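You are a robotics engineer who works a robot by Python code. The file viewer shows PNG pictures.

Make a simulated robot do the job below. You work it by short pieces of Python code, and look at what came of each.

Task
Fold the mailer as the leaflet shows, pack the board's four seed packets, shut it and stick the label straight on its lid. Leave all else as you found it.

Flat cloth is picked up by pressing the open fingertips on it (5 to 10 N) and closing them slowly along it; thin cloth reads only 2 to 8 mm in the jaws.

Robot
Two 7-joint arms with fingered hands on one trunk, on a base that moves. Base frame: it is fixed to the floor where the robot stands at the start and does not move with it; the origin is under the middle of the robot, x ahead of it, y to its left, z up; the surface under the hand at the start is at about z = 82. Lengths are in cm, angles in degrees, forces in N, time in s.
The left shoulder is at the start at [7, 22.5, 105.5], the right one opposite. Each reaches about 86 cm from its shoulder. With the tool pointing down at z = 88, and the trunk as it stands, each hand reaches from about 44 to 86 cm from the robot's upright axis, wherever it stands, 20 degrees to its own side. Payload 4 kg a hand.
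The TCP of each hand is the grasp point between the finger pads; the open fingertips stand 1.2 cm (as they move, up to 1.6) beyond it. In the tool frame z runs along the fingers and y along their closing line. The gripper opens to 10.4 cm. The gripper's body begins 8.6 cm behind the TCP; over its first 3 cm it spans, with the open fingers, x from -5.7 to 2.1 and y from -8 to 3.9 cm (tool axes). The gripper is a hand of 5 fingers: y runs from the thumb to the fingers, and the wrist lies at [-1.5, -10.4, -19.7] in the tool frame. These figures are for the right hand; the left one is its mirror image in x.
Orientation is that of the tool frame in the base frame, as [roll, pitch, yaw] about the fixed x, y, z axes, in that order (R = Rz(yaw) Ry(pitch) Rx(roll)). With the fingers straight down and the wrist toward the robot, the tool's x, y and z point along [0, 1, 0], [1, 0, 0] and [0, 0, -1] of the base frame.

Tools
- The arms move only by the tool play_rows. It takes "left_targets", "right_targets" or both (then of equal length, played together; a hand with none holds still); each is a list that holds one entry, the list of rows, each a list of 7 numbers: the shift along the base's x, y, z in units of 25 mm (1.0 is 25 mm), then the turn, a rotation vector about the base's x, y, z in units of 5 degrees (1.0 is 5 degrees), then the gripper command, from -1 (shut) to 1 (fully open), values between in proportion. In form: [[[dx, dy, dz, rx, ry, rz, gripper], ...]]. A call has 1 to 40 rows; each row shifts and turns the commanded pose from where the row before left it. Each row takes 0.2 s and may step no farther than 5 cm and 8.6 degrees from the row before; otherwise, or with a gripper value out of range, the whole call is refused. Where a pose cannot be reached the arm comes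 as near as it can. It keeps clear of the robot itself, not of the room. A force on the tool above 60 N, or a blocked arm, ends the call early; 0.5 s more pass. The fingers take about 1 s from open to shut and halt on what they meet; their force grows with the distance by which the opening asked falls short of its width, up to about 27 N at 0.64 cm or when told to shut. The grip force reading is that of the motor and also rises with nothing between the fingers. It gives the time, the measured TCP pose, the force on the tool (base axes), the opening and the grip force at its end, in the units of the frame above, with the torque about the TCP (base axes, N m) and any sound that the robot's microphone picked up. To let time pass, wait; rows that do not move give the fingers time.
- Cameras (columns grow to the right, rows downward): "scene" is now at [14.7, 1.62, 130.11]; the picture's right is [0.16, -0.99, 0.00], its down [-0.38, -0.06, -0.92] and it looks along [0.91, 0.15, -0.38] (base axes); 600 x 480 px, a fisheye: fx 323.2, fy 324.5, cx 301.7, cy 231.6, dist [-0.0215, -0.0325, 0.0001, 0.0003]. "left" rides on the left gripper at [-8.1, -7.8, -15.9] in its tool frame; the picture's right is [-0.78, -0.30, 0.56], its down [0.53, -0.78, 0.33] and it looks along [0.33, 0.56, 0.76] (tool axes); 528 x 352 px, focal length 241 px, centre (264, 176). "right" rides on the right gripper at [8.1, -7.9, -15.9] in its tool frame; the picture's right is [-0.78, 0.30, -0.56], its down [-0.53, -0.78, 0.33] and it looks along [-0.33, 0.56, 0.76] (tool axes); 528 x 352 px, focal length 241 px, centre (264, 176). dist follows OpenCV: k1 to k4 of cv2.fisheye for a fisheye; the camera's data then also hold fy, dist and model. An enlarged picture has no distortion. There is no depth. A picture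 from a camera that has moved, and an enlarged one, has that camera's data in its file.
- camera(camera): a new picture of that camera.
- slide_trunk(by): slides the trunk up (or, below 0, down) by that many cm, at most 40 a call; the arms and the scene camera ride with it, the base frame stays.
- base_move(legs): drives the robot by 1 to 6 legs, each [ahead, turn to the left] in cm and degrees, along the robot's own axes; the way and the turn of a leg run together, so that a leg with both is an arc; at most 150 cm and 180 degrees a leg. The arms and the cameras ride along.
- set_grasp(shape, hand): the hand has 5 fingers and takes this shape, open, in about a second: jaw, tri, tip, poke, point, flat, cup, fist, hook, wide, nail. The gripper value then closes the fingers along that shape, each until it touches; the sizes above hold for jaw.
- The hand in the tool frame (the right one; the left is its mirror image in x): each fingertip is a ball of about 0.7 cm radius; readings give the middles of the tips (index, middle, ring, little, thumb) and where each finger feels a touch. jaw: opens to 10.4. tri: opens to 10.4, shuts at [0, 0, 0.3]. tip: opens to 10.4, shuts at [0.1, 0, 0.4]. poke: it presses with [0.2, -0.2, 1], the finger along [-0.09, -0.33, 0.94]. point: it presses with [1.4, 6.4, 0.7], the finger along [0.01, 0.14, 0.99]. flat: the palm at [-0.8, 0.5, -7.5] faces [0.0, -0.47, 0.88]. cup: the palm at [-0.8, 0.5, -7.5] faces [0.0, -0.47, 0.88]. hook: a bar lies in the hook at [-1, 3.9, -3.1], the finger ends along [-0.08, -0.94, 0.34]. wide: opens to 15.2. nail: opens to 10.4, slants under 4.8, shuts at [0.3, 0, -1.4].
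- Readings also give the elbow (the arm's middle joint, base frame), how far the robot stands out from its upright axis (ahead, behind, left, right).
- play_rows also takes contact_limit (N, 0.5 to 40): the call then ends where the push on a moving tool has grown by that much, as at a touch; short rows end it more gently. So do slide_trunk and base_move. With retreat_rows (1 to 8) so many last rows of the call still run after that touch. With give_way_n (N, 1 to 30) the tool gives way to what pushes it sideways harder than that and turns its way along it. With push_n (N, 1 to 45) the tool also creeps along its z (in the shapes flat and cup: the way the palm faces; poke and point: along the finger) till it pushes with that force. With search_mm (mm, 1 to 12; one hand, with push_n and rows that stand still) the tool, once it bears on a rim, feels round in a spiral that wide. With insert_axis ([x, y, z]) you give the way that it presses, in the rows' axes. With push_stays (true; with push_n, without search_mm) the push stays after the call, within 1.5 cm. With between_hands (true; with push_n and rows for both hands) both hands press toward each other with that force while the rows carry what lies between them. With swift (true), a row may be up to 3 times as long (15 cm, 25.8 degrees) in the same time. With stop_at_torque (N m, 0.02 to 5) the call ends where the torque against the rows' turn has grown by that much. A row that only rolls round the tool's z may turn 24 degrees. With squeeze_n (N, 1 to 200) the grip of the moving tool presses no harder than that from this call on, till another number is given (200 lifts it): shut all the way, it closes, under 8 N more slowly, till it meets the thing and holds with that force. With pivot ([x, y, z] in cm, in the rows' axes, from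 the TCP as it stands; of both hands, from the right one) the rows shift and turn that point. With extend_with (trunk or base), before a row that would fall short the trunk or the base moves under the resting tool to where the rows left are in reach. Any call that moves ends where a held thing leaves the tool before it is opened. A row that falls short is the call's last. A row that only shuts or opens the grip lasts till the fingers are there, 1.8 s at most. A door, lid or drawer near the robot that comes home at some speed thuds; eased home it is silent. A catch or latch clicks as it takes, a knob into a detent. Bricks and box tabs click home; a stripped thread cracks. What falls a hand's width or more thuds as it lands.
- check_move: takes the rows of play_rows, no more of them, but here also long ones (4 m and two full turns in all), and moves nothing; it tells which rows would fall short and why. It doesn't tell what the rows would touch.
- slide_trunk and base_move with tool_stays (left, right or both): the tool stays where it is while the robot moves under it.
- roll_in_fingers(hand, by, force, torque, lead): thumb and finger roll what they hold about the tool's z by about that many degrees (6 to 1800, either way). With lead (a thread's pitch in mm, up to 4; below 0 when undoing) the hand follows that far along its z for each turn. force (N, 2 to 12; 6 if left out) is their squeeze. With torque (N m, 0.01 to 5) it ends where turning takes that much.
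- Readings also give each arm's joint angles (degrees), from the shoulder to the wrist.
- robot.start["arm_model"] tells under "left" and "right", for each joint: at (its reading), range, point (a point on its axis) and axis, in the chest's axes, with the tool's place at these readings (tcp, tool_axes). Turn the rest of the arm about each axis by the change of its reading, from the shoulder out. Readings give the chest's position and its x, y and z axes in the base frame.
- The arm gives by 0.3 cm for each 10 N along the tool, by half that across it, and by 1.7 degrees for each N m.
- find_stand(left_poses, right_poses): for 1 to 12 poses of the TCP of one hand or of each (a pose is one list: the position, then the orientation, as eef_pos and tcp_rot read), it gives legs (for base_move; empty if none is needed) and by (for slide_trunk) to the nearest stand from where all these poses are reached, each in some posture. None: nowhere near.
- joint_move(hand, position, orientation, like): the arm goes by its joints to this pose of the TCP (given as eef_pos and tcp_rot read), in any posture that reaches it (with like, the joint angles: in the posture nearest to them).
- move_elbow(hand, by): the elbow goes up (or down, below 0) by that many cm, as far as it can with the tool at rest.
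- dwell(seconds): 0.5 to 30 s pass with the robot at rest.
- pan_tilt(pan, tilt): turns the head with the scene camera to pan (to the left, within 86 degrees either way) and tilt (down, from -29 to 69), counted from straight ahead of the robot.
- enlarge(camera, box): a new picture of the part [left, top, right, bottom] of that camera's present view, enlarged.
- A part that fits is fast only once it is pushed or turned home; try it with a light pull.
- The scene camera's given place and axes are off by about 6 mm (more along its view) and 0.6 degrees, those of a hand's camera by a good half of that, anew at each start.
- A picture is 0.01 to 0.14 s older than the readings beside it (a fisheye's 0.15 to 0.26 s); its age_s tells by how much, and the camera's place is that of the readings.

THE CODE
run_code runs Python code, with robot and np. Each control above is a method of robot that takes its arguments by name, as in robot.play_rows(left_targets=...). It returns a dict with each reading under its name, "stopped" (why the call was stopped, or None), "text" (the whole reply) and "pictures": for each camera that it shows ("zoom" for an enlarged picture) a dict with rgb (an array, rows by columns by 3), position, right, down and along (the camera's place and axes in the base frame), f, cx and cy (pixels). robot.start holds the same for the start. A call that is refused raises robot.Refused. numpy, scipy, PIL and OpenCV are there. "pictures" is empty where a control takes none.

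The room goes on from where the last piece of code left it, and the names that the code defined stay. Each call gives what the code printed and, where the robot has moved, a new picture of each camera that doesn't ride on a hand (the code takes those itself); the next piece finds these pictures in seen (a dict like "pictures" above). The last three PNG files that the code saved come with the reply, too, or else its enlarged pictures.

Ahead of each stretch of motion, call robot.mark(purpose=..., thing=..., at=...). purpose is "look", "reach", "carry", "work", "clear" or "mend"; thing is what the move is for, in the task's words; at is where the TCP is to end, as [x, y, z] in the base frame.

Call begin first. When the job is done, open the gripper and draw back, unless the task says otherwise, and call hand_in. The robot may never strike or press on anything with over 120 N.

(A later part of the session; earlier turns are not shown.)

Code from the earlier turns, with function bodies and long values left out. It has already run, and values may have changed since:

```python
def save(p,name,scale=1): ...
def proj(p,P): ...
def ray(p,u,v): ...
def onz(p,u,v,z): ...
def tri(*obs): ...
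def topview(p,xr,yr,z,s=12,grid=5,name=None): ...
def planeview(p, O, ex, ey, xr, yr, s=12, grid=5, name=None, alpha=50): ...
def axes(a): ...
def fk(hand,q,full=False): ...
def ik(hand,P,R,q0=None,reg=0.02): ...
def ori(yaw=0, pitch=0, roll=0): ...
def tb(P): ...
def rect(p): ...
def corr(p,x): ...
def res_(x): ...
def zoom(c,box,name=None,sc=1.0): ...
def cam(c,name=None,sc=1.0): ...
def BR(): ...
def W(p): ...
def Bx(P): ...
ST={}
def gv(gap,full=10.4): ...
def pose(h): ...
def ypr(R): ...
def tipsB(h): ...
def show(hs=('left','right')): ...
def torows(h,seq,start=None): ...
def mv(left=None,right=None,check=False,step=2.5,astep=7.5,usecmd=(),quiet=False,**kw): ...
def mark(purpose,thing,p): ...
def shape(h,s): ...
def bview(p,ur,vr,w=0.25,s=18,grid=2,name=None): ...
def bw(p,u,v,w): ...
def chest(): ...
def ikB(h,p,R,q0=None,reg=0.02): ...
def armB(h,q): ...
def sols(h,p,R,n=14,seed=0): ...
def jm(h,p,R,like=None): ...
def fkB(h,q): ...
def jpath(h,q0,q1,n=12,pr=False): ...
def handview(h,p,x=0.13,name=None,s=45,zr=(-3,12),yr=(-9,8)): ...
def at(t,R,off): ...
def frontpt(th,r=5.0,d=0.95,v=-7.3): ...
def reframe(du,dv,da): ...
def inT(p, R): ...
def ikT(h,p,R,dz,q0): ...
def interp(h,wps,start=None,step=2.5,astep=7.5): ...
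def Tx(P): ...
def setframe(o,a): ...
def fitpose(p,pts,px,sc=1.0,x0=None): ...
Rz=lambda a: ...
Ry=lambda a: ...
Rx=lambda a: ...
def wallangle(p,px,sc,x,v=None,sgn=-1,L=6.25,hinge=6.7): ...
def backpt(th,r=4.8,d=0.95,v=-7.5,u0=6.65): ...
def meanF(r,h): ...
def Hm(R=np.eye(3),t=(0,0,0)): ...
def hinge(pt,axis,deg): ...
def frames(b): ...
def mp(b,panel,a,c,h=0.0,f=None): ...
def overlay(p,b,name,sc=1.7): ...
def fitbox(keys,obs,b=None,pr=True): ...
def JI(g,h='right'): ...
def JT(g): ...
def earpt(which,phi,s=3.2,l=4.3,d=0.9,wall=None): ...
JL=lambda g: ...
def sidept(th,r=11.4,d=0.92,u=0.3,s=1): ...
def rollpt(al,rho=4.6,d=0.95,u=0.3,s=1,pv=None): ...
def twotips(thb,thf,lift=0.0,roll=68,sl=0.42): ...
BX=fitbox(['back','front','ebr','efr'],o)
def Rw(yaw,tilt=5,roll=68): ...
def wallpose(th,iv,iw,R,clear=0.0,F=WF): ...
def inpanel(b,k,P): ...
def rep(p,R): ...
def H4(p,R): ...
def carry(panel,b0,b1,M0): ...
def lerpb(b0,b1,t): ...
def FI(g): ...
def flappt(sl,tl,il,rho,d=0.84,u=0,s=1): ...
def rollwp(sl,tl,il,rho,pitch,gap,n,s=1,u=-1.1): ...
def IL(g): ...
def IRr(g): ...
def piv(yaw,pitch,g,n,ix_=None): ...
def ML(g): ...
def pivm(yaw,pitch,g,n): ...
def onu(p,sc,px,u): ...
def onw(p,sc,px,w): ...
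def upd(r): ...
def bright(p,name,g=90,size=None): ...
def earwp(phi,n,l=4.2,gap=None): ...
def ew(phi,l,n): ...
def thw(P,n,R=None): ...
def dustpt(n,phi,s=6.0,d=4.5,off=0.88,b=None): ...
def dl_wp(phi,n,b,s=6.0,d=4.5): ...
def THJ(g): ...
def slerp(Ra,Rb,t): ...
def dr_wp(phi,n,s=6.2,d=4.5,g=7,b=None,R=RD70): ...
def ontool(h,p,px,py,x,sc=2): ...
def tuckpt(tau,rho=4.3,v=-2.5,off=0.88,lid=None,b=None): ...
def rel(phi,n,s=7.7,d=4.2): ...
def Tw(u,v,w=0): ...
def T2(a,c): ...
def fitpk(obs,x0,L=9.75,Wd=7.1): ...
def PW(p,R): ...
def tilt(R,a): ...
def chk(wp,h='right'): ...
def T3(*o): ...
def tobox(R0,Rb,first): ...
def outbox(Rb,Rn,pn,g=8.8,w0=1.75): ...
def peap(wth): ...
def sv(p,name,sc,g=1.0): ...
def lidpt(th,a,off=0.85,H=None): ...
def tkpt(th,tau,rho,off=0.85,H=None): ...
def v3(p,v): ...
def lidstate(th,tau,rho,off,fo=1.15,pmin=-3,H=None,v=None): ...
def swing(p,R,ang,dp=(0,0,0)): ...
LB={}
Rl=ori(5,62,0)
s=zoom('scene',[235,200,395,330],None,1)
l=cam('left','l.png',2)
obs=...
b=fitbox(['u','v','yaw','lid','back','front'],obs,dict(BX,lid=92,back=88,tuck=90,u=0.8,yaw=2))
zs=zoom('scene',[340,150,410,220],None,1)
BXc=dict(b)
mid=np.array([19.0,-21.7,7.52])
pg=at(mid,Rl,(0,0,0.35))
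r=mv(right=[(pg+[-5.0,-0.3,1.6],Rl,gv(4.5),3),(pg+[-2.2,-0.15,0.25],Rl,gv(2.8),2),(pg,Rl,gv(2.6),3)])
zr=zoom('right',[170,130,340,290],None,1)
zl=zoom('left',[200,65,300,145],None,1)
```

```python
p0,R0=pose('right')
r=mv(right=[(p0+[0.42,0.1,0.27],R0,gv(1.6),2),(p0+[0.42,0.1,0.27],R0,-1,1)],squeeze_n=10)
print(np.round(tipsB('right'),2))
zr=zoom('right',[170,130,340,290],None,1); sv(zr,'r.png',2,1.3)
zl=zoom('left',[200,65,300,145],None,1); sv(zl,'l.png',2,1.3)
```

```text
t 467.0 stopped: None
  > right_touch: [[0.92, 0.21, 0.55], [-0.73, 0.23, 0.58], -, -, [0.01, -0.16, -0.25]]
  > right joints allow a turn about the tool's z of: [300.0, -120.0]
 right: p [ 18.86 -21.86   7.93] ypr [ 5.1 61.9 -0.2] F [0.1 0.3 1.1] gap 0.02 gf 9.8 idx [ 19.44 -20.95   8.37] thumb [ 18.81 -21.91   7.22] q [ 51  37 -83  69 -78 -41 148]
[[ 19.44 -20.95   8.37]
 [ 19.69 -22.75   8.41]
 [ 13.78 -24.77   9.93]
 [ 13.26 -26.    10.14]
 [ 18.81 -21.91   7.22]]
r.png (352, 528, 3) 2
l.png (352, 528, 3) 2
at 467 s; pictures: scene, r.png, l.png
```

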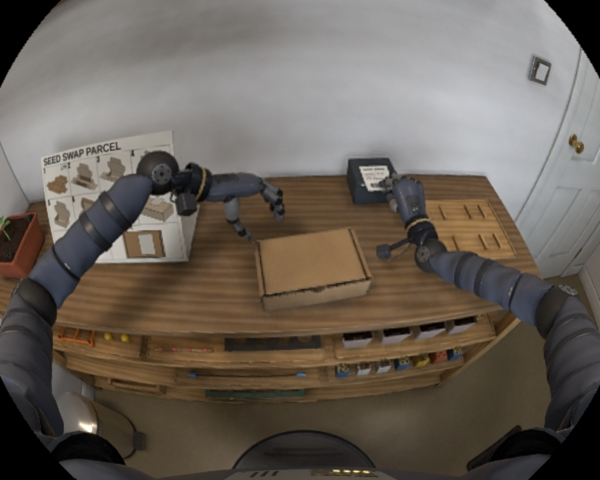

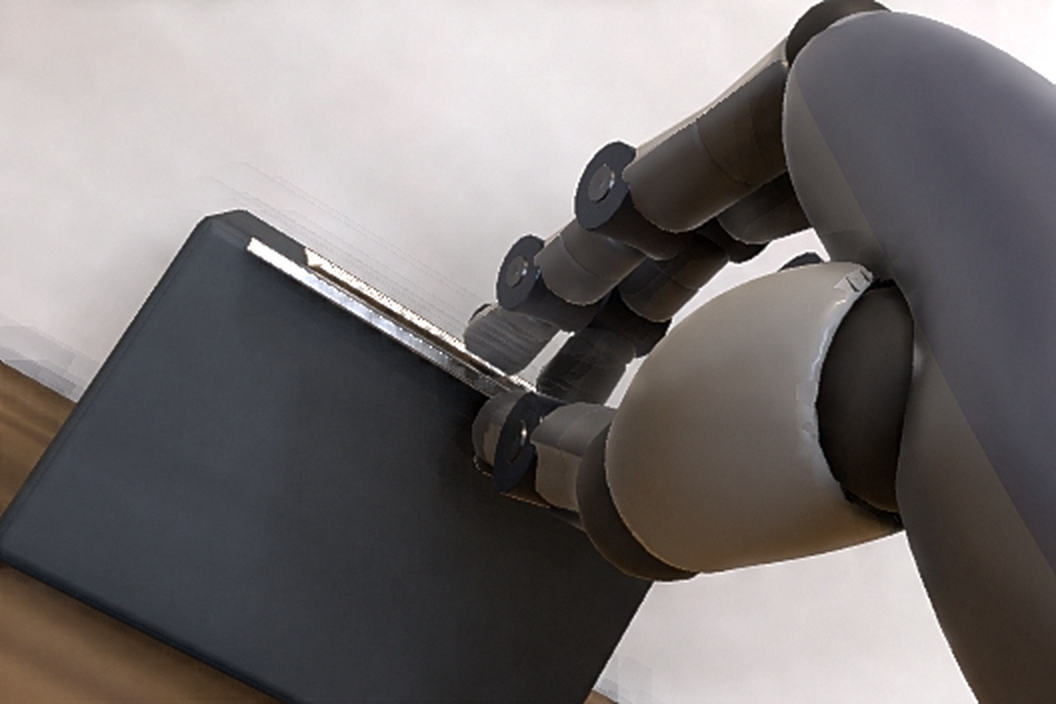

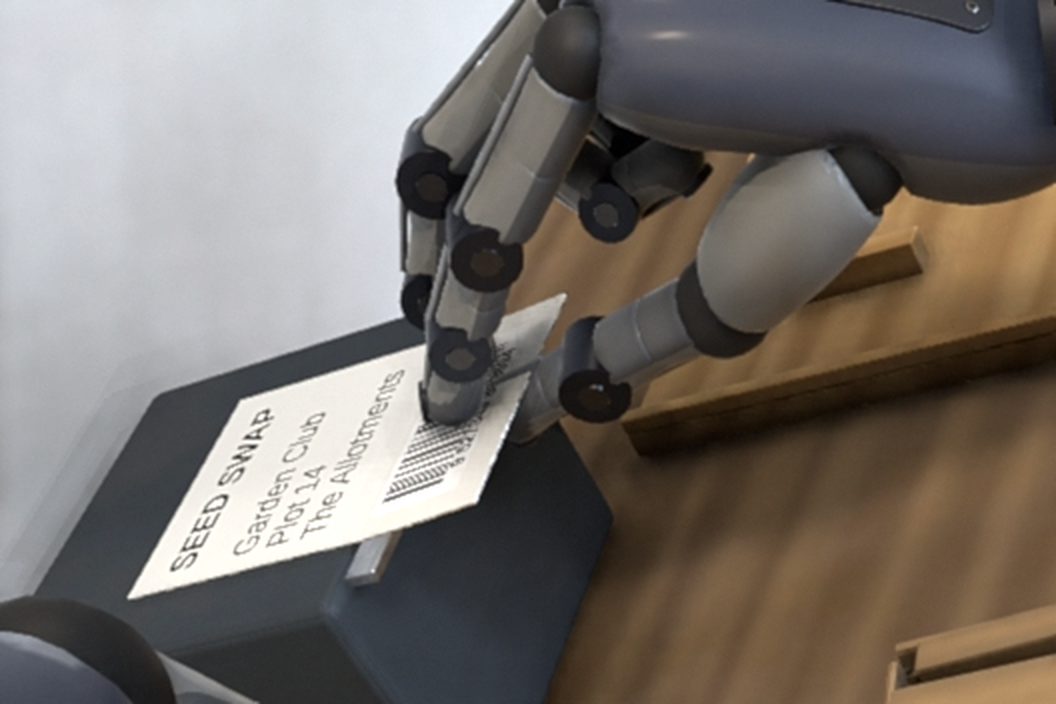

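```python
p0,R0=pose('right')
mark('carry','label',p0+[0.6,0,3.2])
r=mv(right=[(p0+[0.1,0,1.5],R0,-1,3),(p0+[0.5,0,3.2],R0,-1,3)])
zr=zoom('right',[170,130,340,290],None,1); sv(zr,'r.png',2,1.3)
zl=zoom('left',[200,55,300,145],None,1); sv(zl,'l.png',2,1.3)
```

```text
t 468.6 stopped: None
  > right_touch: [[0.7, 0.06, 0.27], [-0.39, 0.19, 0.41], -, -, [0.08, 0.19, 0.31]]
  > right joints allow a turn about the tool's z of: [300.0, -120.0]
 right: p [ 19.33 -21.76  11.03] ypr [ 5.3 61.7 -0.1] F [-0.6  0.2  0.1] gap 0.02 gf 7.6 idx [ 19.87 -20.94  11.33] thumb [ 19.28 -21.7   10.61] q [ 53  39 -80  73 -74 -38 142]
r.png (352, 528, 3) 2
l.png (352, 528, 3) 2
at 469 s; pictures: scene, r.png, l.png
```

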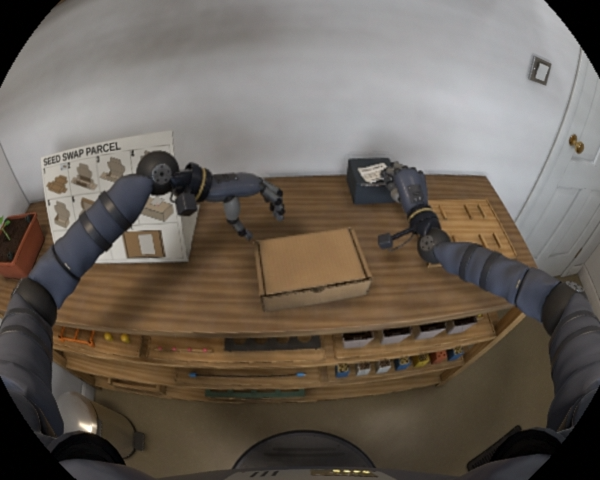

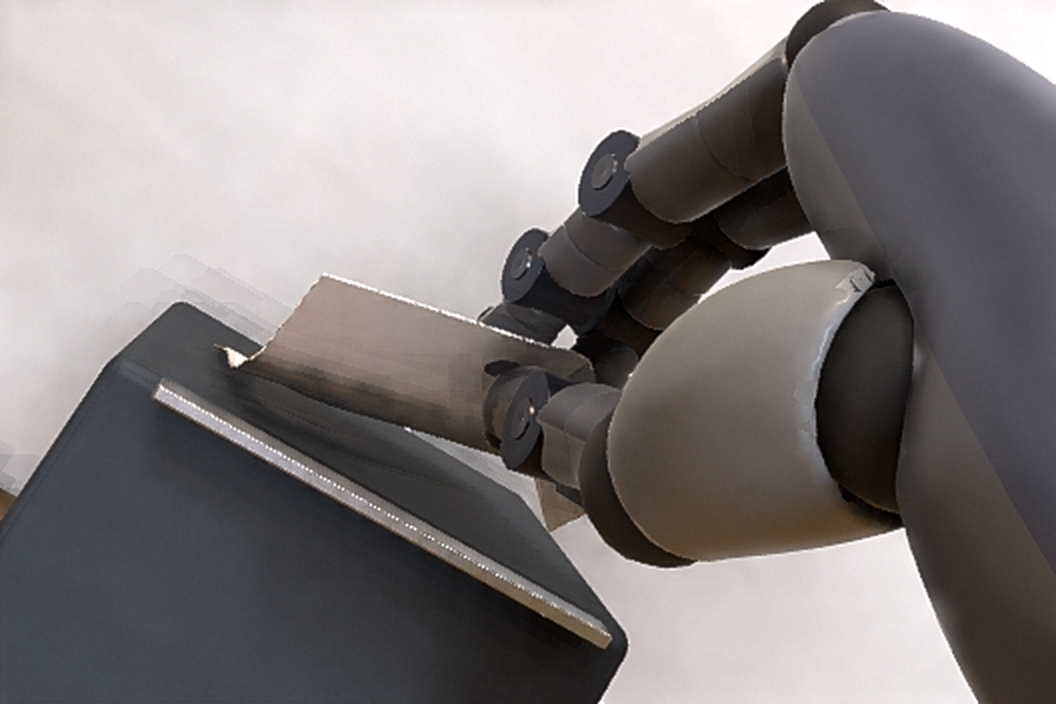

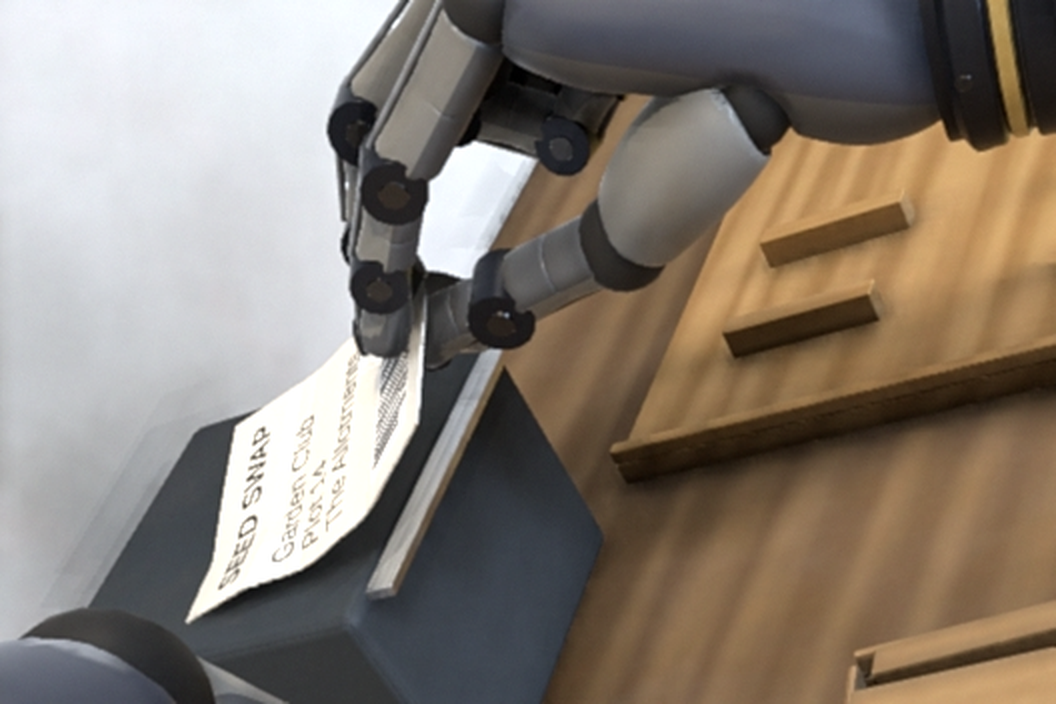

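```python
zs0=zoom('scene',[340,140,420,220],None,1); sv(zs0,'s0.png',1.5,1.1)
p0,R0=pose('right')
r=mv(right=[(p0+[0.6,0.2,2.5],R0,-1,3),(p0+[0.3,0.8,5.0],R0,-1,3)])
zr=zoom('right',[140,130,340,320],None,1); sv(zr,'r.png',2,1.3)
zl=zoom('left',[180,20,310,145],None,1); sv(zl,'l.png',2,1.3)
zs=zoom('scene',[340,125,430,215],None,1); sv(zs,'s.png',1.5,1.1)
```

```text
s0.png (600, 600, 3) 1.5
t 470.0 stopped: None
  > right_touch: [[0.67, 0.05, 0.27], [-0.34, 0.19, 0.34], -, -, [0.06, 0.06, 0.34]]
  > right joints allow a turn about the tool's z of: [220.0, -110.0]
 right: p [ 19.48 -21.01  15.93] ypr [ 5.3 61.8 -0.1] F [-0.5 -0.5 -0.2] gap 0.02 gf 7.3 idx [ 19.97 -20.17  16.31] thumb [ 19.41 -21.02  15.41] q [ 56  42 -79  81 -63 -36 132]
r.png (352, 528, 3) 2
l.png (352, 528, 3) 2
s.png (600, 600, 3) 1.5
at 470 s; pictures: scene, r.png, l.png, s.png
```

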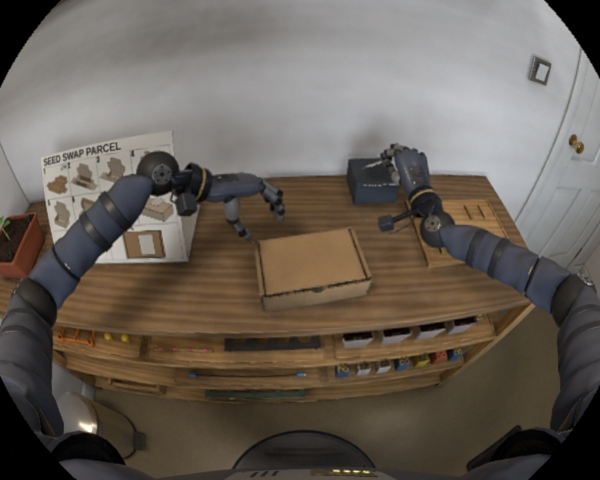

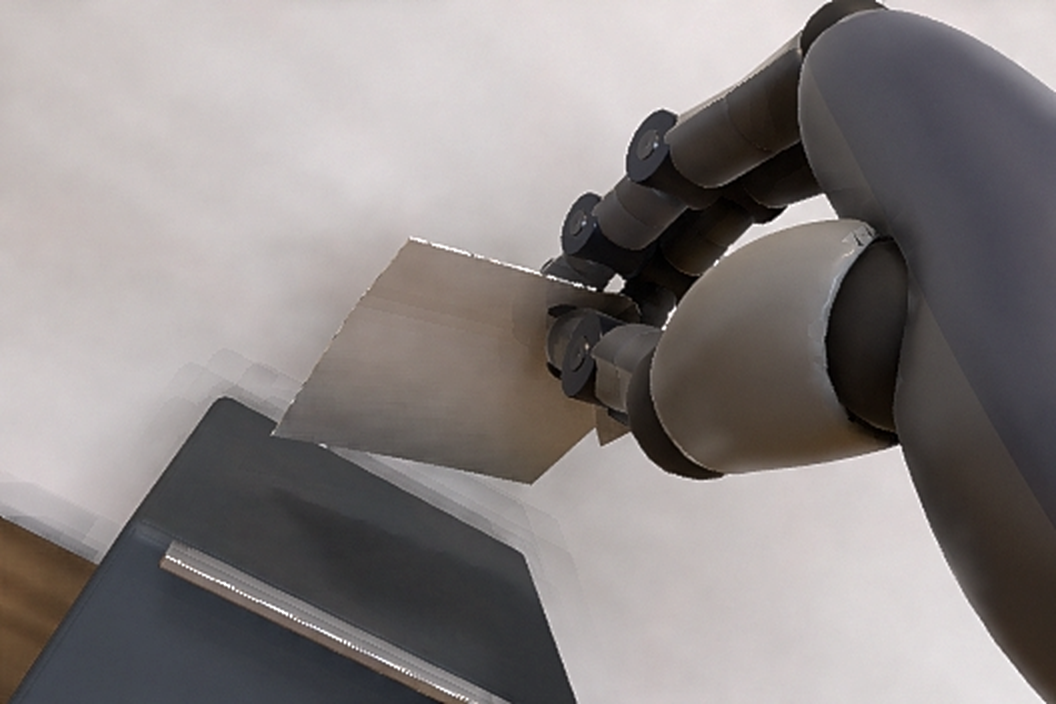

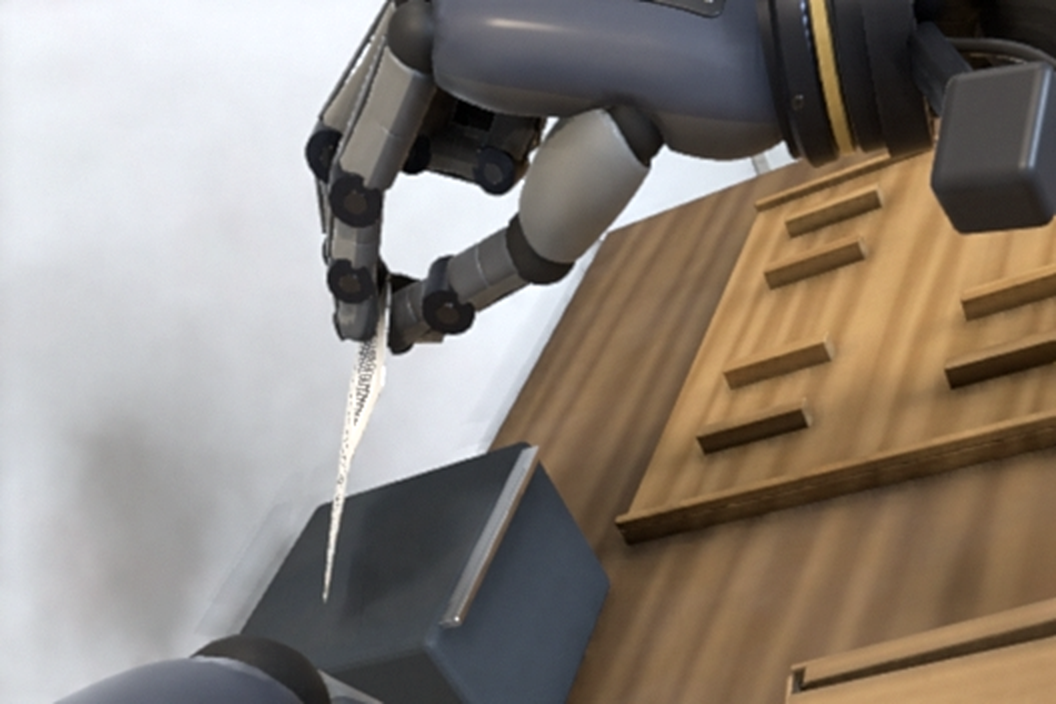

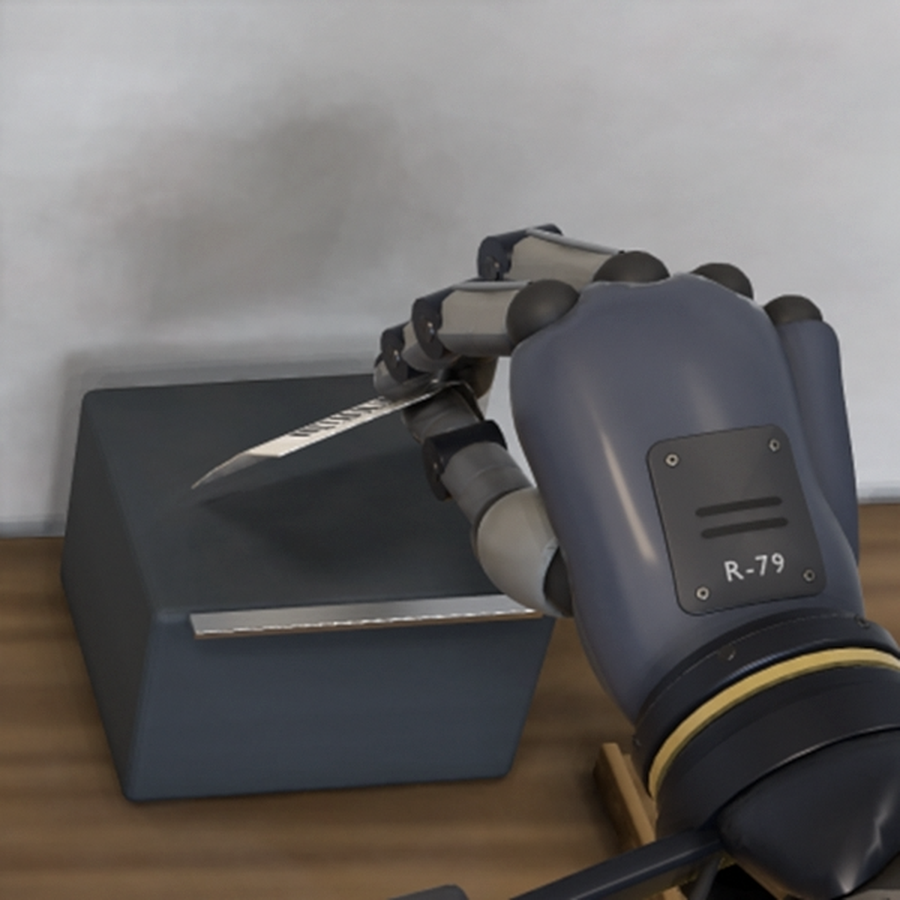

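```python
fl=T3((zr,2,(273,434)),(zl,2,(325,602)),(zs,1.5,(191,488))); print('fl',fl)
for c,e in [((384,380),(282,458)),((383,392),(275,458))]:
    print('nl',T3((zr,2,(410,238)),(zl,2,c),(zs,1.5,e)), T3((zr,2,(410,238)),(zs,1.5,e)))
nl=T3((zr,2,(410,238)),(zs,1.5,(282,458)))[0]; fl=fl[0]
print(np.linalg.norm(fl-nl))
d=ray(zr,531/2,483/2); o=zr['position']
for t in np.arange(22,32,1.0):
    P=Bx(o+t*d/np.linalg.norm(d)); print(t,np.round(P,2),round(np.linalg.norm(P-fl),2),round(np.linalg.norm(P-nl),2),np.round(proj(zl,W(P))*2),np.round(proj(zs,W(P))*1.5))
print(np.round(ST['right']['tips'],2))
zr2=zoom('right',[230,160,320,250],None,1); sv(zr2,'r.png',2,2.0)
zl2=zoom('left',[215,50,265,100],None,1); sv(zl2,'l.png',2,1.6)
zs2=zoom('scene',[366,148,400,182],None,1); sv(zs2,'s.png',1.5,1.6)
```

```text
fl (array([ 25.03, -16.6 ,   8.99]), array([0.22, 0.11, 0.24]))
nl (array([ 17.65, -16.14,  15.48]), array([0.06, 0.15, 0.17])) (array([ 17.42, -16.11,  15.49]), array([0.07, 0.07]))
nl (array([ 17.84, -16.07,  15.34]), array([0.21, 0.1 , 0.18])) (array([ 17.51, -16.04,  15.45]), array([0.15, 0.15]))
10.020089819956706
22.0 [ 21.1  -21.96  12.  ] 7.29 7.74 [420. 406.] [439. 464.]
23.0 [ 22.02 -22.29  11.8 ] 7.03 8.54 [404. 414.] [440. 448.]
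24.0 [ 22.94 -22.63  11.6 ] 6.9 9.39 [389. 420.] [440. 433.]
25.0 [ 23.86 -22.97  11.41] 6.92 10.26 [375. 427.] [440. 418.]
26.0 [ 24.78 -23.31  11.21] 7.07 11.15 [361. 433.] [441. 403.]
27.0 [ 25.7  -23.65  11.01] 7.36 12.06 [348. 440.] [441. 389.]
28.0 [ 26.62 -23.99  10.82] 7.77 12.98 [335. 446.] [442. 374.]
29.0 [ 27.54 -24.33  10.62] 8.29 13.91 [322. 451.] [442. 361.]
30.0 [ 28.46 -24.67  10.43] 8.88 14.86 [309. 457.] [442. 347.]
31.0 [ 29.38 -25.    10.23] 9.54 15.8 [297. 463.] [443. 334.]
[[ 0.79  0.61  0.32]
 [-0.94  0.37  0.26]
 [-2.52 -0.41 -6.66]
 [-3.73 -0.48 -7.03]
 [-0.01 -0.49  0.18]]
r.png (352, 528, 3) 2
l.png (352, 528, 3) 2
s.png (600, 600, 3) 1.5
at 470 s; pictures: r.png, l.png, s.png
```

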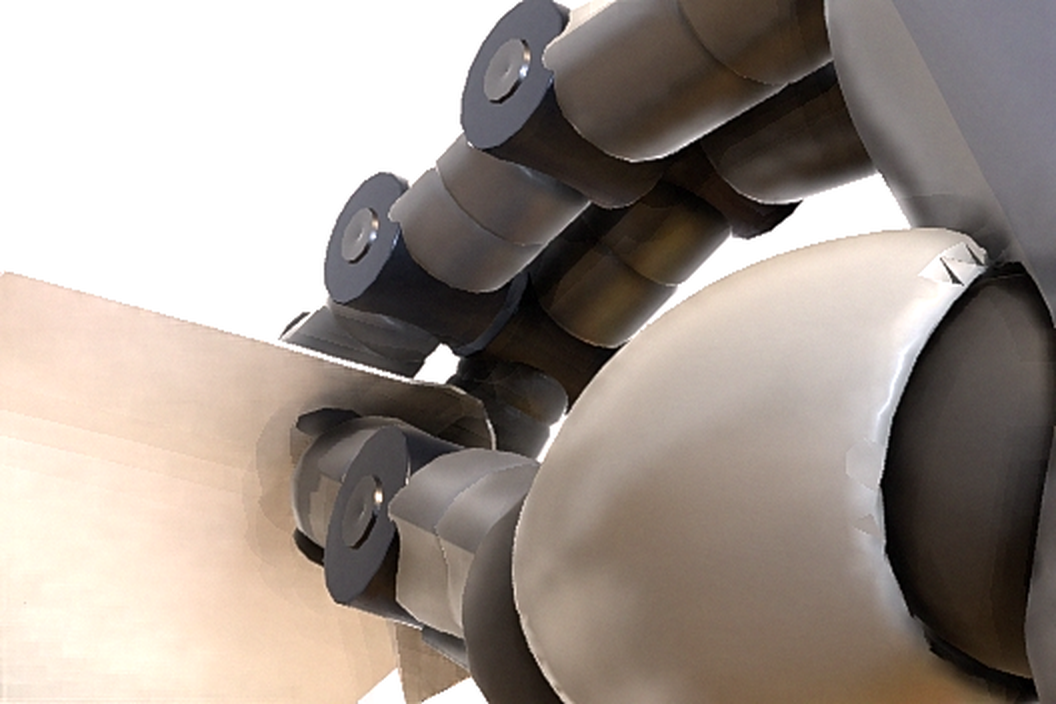

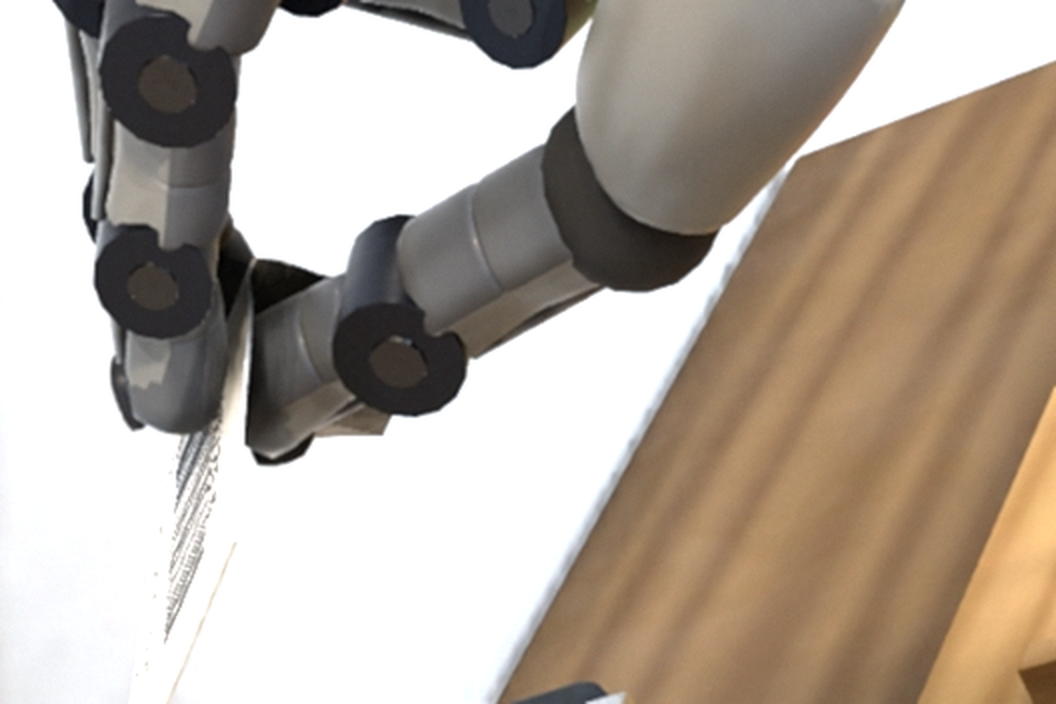

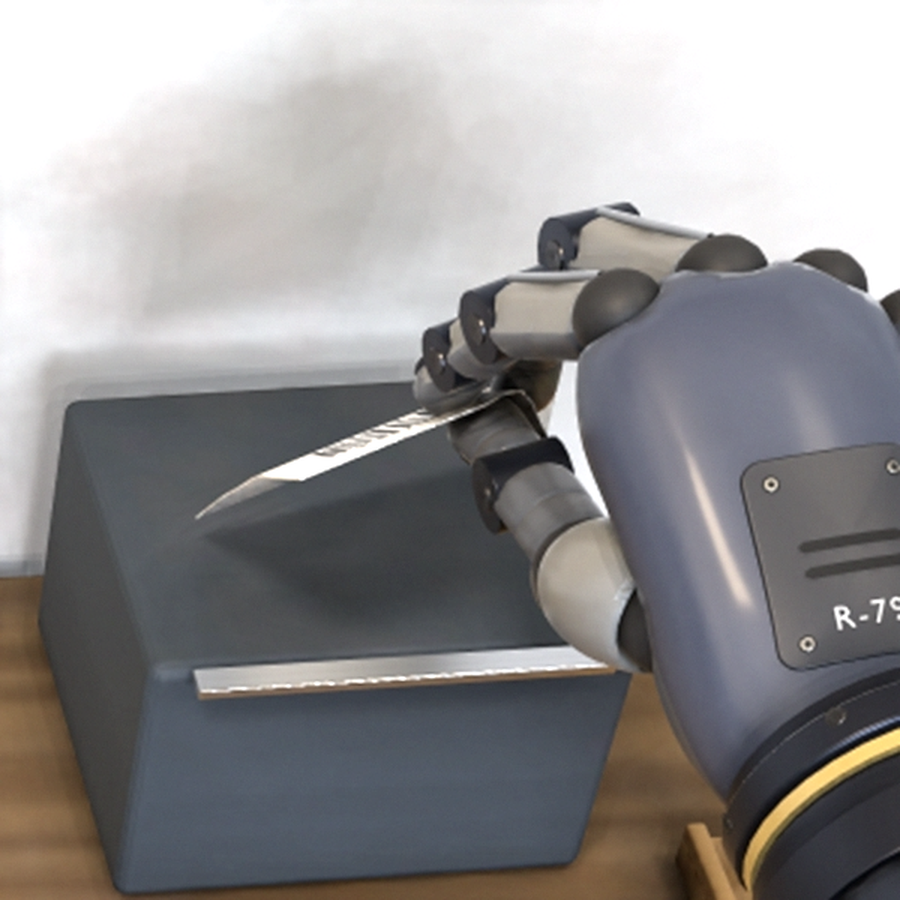

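```python
t=27.4; frp=Bx(o+t*d/np.linalg.norm(d)); print(frp,np.linalg.norm(frp-fl),np.linalg.norm(frp-nl))
p0,R0=pose('right')
Lt={k:R0.T@(P-p0) for k,P in dict(fl=fl,fr=frp,nl=nl).items()}; print(Lt)
reframe(BXc['u'],BXc['v'],BXc['yaw']); BX.update(BXc); BX.update(u=0,v=0,yaw=0)
def basis(e1,e2):
    e1=e1/np.linalg.norm(e1); e2=e2-e1*(e1@e2); e2/=np.linalg.norm(e2); return np.c_[e1,e2,np.cross(e1,e2)]
def labpose(Lt,slope,far):
    Bt=basis(Lt['fl']-Lt['nl'],Lt['fr']-Lt['fl']); a=np.radians(slope)
    R=basis(np.array([np.cos(a),0,-np.sin(a)]),np.array([0,-1.,0]))@Bt.T
    return at(far,R,(Lt['fl']+Lt['fr'])/2),R
for sl in (28,32,36):
    p,R=labpose(Lt,sl,(5.0,-2.0,6.6)); print(sl,np.round(p,2),ypr(R),'wrist',np.round(p+R@[-1.5,-10.4,-19.7],1),'cam',np.round(p+R@[8.1,-7.9,-15.9],1))
p0,R0=pose('right'); print(p0,ypr(R0))
ph,Rh=labpose(Lt,32,(5.0,-2.0,8.8))
wr=[((14,-18.5,16.5),slerp(R0,Rh,0.25),-1,3),((4,-10,15.5),slerp(R0,Rh,0.75),-1,6),(ph+[0.5,-1,0.6],Rh,-1,4),(ph,Rh,-1,2)]
mv(right=wr+[(ph+[-0.6,0,-4],Rh,-1,2),(ph+[-5,0,-4],Rh,0,2)],check=True)
```

```text
[ 26.06619616 -23.7846137   10.93619059] 7.5153199794593695 12.425521464095645
{'fl': array([ 3.88457626, -3.30560148,  8.50700708]), 'fr': array([-3.36850959, -1.4284441 ,  7.91619385]), 'nl': array([ 5.06589606, -1.13451556, -1.20345477])}
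28 [-2.35 -3.35 10.76] [-0.1 75.4 14.7] wrist [-24.   -3.5   5.5] cam [-19.7   5.4   9.3]
32 [-2.04 -3.35 11.26] [-1.1 71.2 14.7] wrist [-24.   -3.5   7.5] cam [-19.5   5.4  11. ]
36 [-1.7  -3.35 11.74] [-2.2 67.1 14.6] wrist [-23.9  -3.5   9.5] cam [-19.1   5.4  12.7]
[ 17.65252433 -21.78769033  15.93      ] [ 1.8 61.8 -0.1]
19 rows: every row is in reach
right fingertips at the last pose, as now bent (base frame): [[51.0, 19.1, 92.2], [50.6, 17.6, 91.6], [43.6, 17.2, 92.6], [42.9, 16.1, 92.3], [50.5, 18.7, 91.1]]
at 470 s; pictures: scene
```

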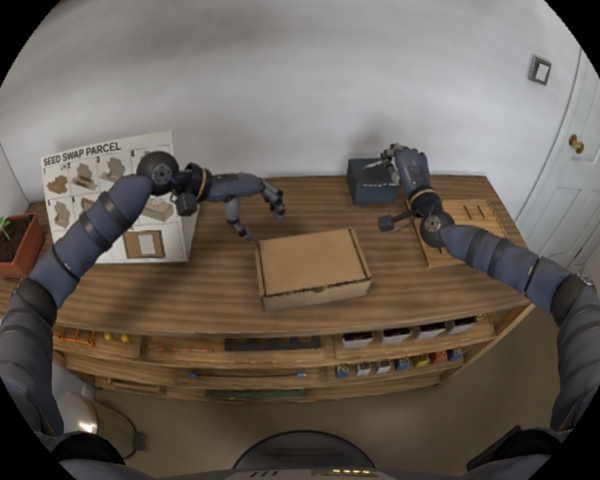

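```python
ph,Rh=labpose(Lt,30,(5.0,-2.0,8.3))
wr=[((14,-18.5,16.5),slerp(R0,Rh,0.25),-1,3),((4,-10,15.3),slerp(R0,Rh,0.75),-1,6),(ph+[0.5,-1,0.7],Rh,-1,4),(ph,Rh,-1,2)]
mark('carry','label',ph+[-0.5,0,-3.3])
r=mv(right=wr)
shape('left','poke')
zr=zoom('right',[140,130,340,320],None,1); sv(zr,'r.png',2,1.3)
l=cam('left',None,1); sv(l,'l.png',2,1.4)
s=zoom('scene',[235,200,395,330],None,1); sv(s,'s.png',1.7,1.2)
```

```text
t 473.5 stopped: None
  > right_touch: [[0.62, 0.11, 0.16], [-0.35, 0.3, 0.25], -, -, [0.05, 0.16, 0.26]]
  > right joints allow a turn about the tool's z of: [130.0, -290.0]
 right: p [-2.13 -3.17 12.88] ypr [-0.7 73.5 14.7] F [ 0.1 -0.2  0.5] gap 0.02 gf 7.0 idx [-1.65 -2.54 13.45] thumb [-2.09 -3.05 12.37] q [ 32  32 -85 108 -77 -78 120]
r.png (352, 528, 3) 2
l.png (352, 528, 3) 2
s.png (600, 600, 3) 1.7
at 475 s; pictures: scene, r.png, l.png, s.png
```

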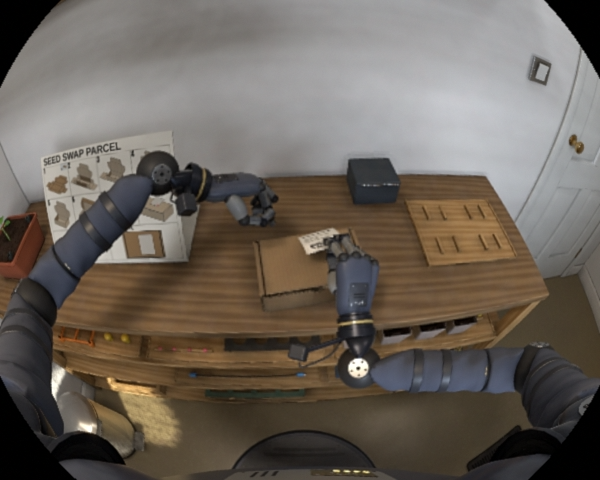

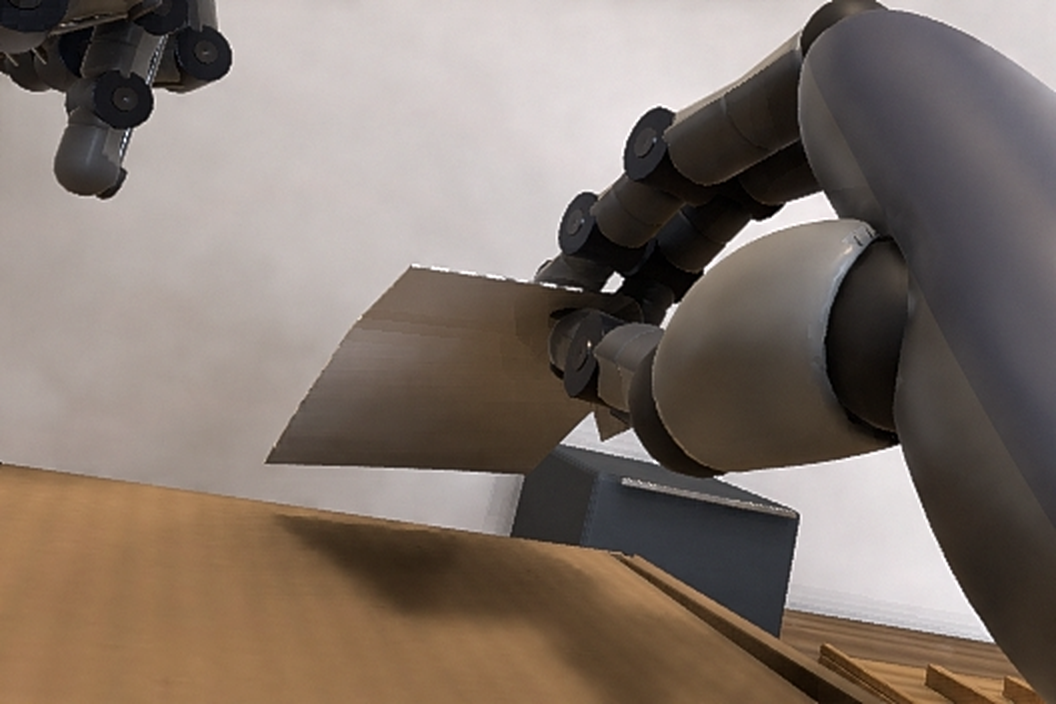

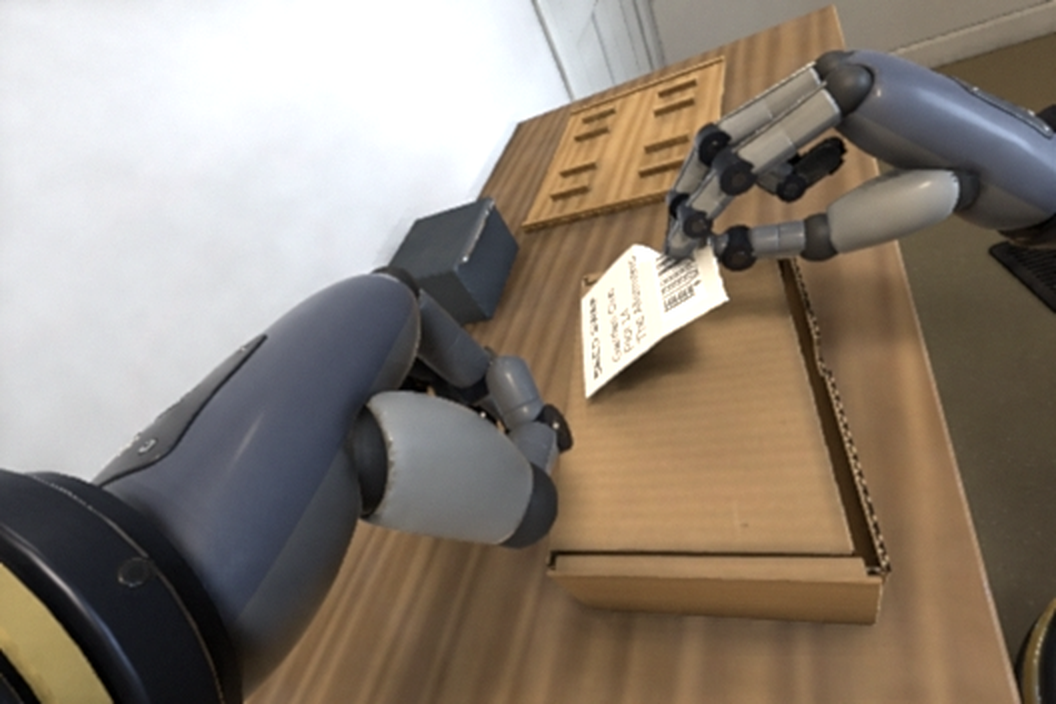

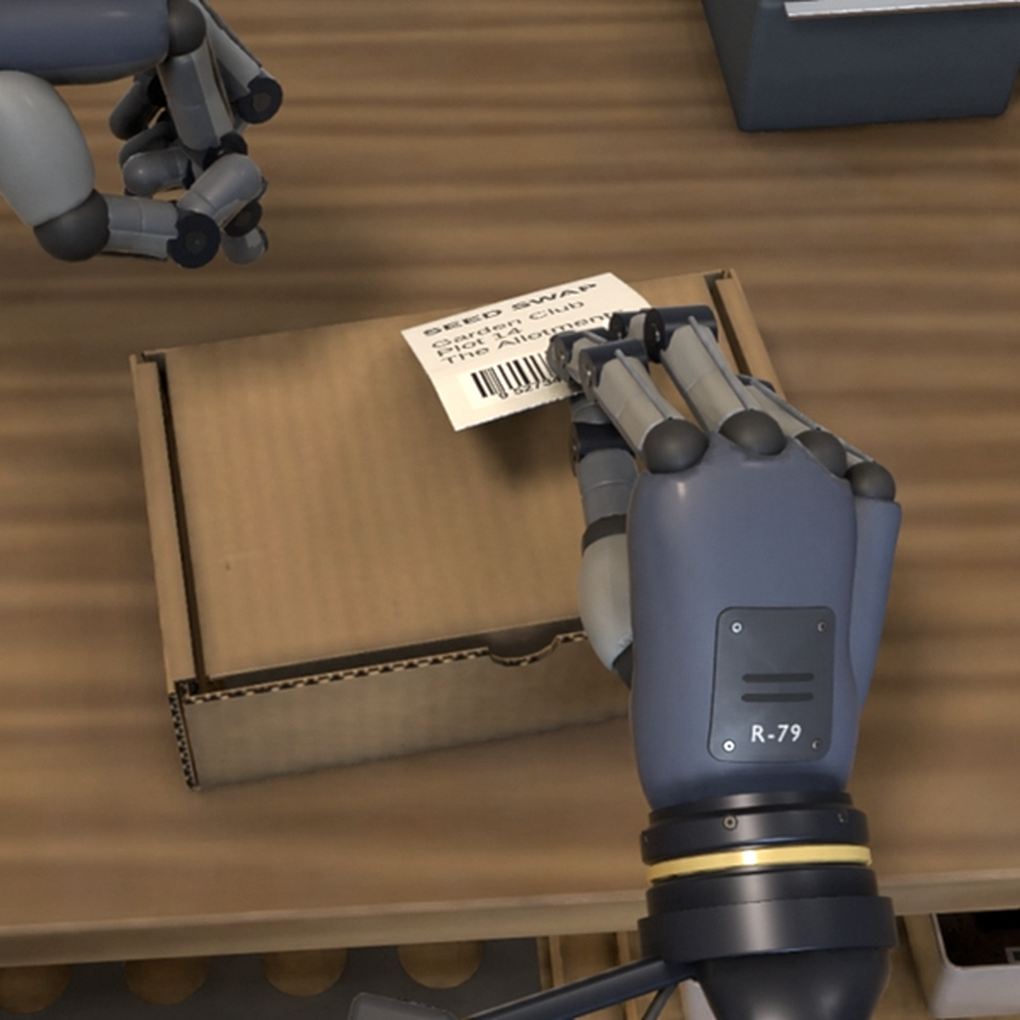

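```python
def labcorners(pts):
    out={}
    for k,o_ in pts.items():
        X=T3(*o_); out[k]=X[0]; print(k,X,[T3(o_[i],o_[j])[0] for i in range(len(o_)) for j in range(i+1,len(o_))] if len(o_)>2 else '')
    return out
Lc=labcorners(dict(fl=[(zr,2,(265,463)),(l,2,(587,398)),(s,1.7,(401,331))],fr=[(zr,2,(528,473)),(l,2,(582,301)),(s,1.7,(610,273))],nl=[(zr,2,(413,266)),(l,2,(728,298)),(s,1.7,(456,430))]))
e2=Lc['fr']-Lc['fl']; e1=Lc['fl']-Lc['nl']; print(np.round(e1,2),np.round(e2,2),np.linalg.norm(e1),np.linalg.norm(e2))
print('lid by scene',[np.round(Bx(onz(s,a/1.7,c/1.7,82+w)),2) for a,c,w in [(166,353,6.55),(706,275,6.55),(205,678,6.2),(142,354,6.5),(724,271,6.5)]])
print('lid by left',[np.round(Bx(onz(l,a/2,c/2,82+w)),2) for a,c,w in [(556,551,6.55),(575,380,6.55),(583,292,6.55),(853,554,6.2)]])
print('back right',T3((zr,2,(620,552)),(l,2,(585,280)),(s,1.7,(724,271))))
```

```text
fl (array([4.96, 1.68, 7.82]), array([0.05, 0.12, 0.08])) [array([5.02, 1.63, 7.82]), array([4.91, 1.72, 7.79]), array([4.89, 1.71, 7.94])]
fr (array([ 5.6 , -5.73,  8.61]), array([0.05, 0.09, 0.08])) [array([ 5.67, -5.75,  8.63]), array([ 5.51, -5.68,  8.61]), array([ 5.6 , -5.76,  8.61])]
nl (array([-3.4 ,  1.47, 12.96]), array([0.16, 0.22, 0.09])) [array([-3.33,  1.45, 12.99]), array([-3.42,  1.55, 12.86]), array([-3.47,  1.45, 13.09])]
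[ 8.36  0.21 -5.14] [ 0.64 -7.41  0.79] 9.81597167885075 7.479425111597816
lid by scene [array([6.46, 9.77, 6.55]), array([ 6.56, -9.68,  6.55]), array([-6.39,  9.82,  6.2 ]), array([ 6.61, 10.6 ,  6.5 ]), array([  6.67, -10.39,   6.5 ])]
lid by left [array([6.49, 9.63, 6.55]), array([ 6.53, -0.97,  6.55]), array([ 6.7 , -9.18,  6.55]), array([-6.01,  9.61,  6.2 ])]
back right (array([  6.6 , -10.19,   6.67]), array([0.25, 0.11, 0.16]))
at 475 s; pictures: none, as the robot has not moved
```

```python
p0,R0=pose('right')
Lt={k:R0.T@(P-p0) for k,P in Lc.items()}
p1,R1=labpose(Lt,30,(5.05,-2.0,7.25)); print(p1,ypr(R1))
r=mv(right=[(p1,R1,-1,4)])
zr=zoom('right',[140,130,340,320],None,1); sv(zr,'r.png',2,1.3)
l=zoom('left',[255,100,405,230],None,1); sv(l,'l.png',2,1.4)
s=zoom('scene',[280,215,360,295],None,1); sv(s,'s.png',1.7,1.2)
```

```text
[-2.55247177 -2.9888331  11.59467817] [-5.4 74.7 20.8]
t 476.2 stopped: None
  > right_touch: [[0.68, -0.11, 0.21], [-0.35, 0.2, 0.38], -, -, [-0.02, 0.08, 0.27]]
  > right joints allow a turn about the tool's z of: [120.0, -300.0]
 right: p [-2.59 -3.13 11.76] ypr [-5.6 74.7 20.5] F [-0.4  1.  -0.7] gap 0.02 gf 6.9 idx [-2.14 -2.46 12.49] thumb [-2.53 -2.96 11.27] q [ 29  27 -83 104 -80 -84 123]
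r.png (352, 528, 3) 2
l.png (352, 528, 3) 2
s.png (600, 600, 3) 1.7
at 476 s; pictures: scene, r.png, l.png, s.png
```

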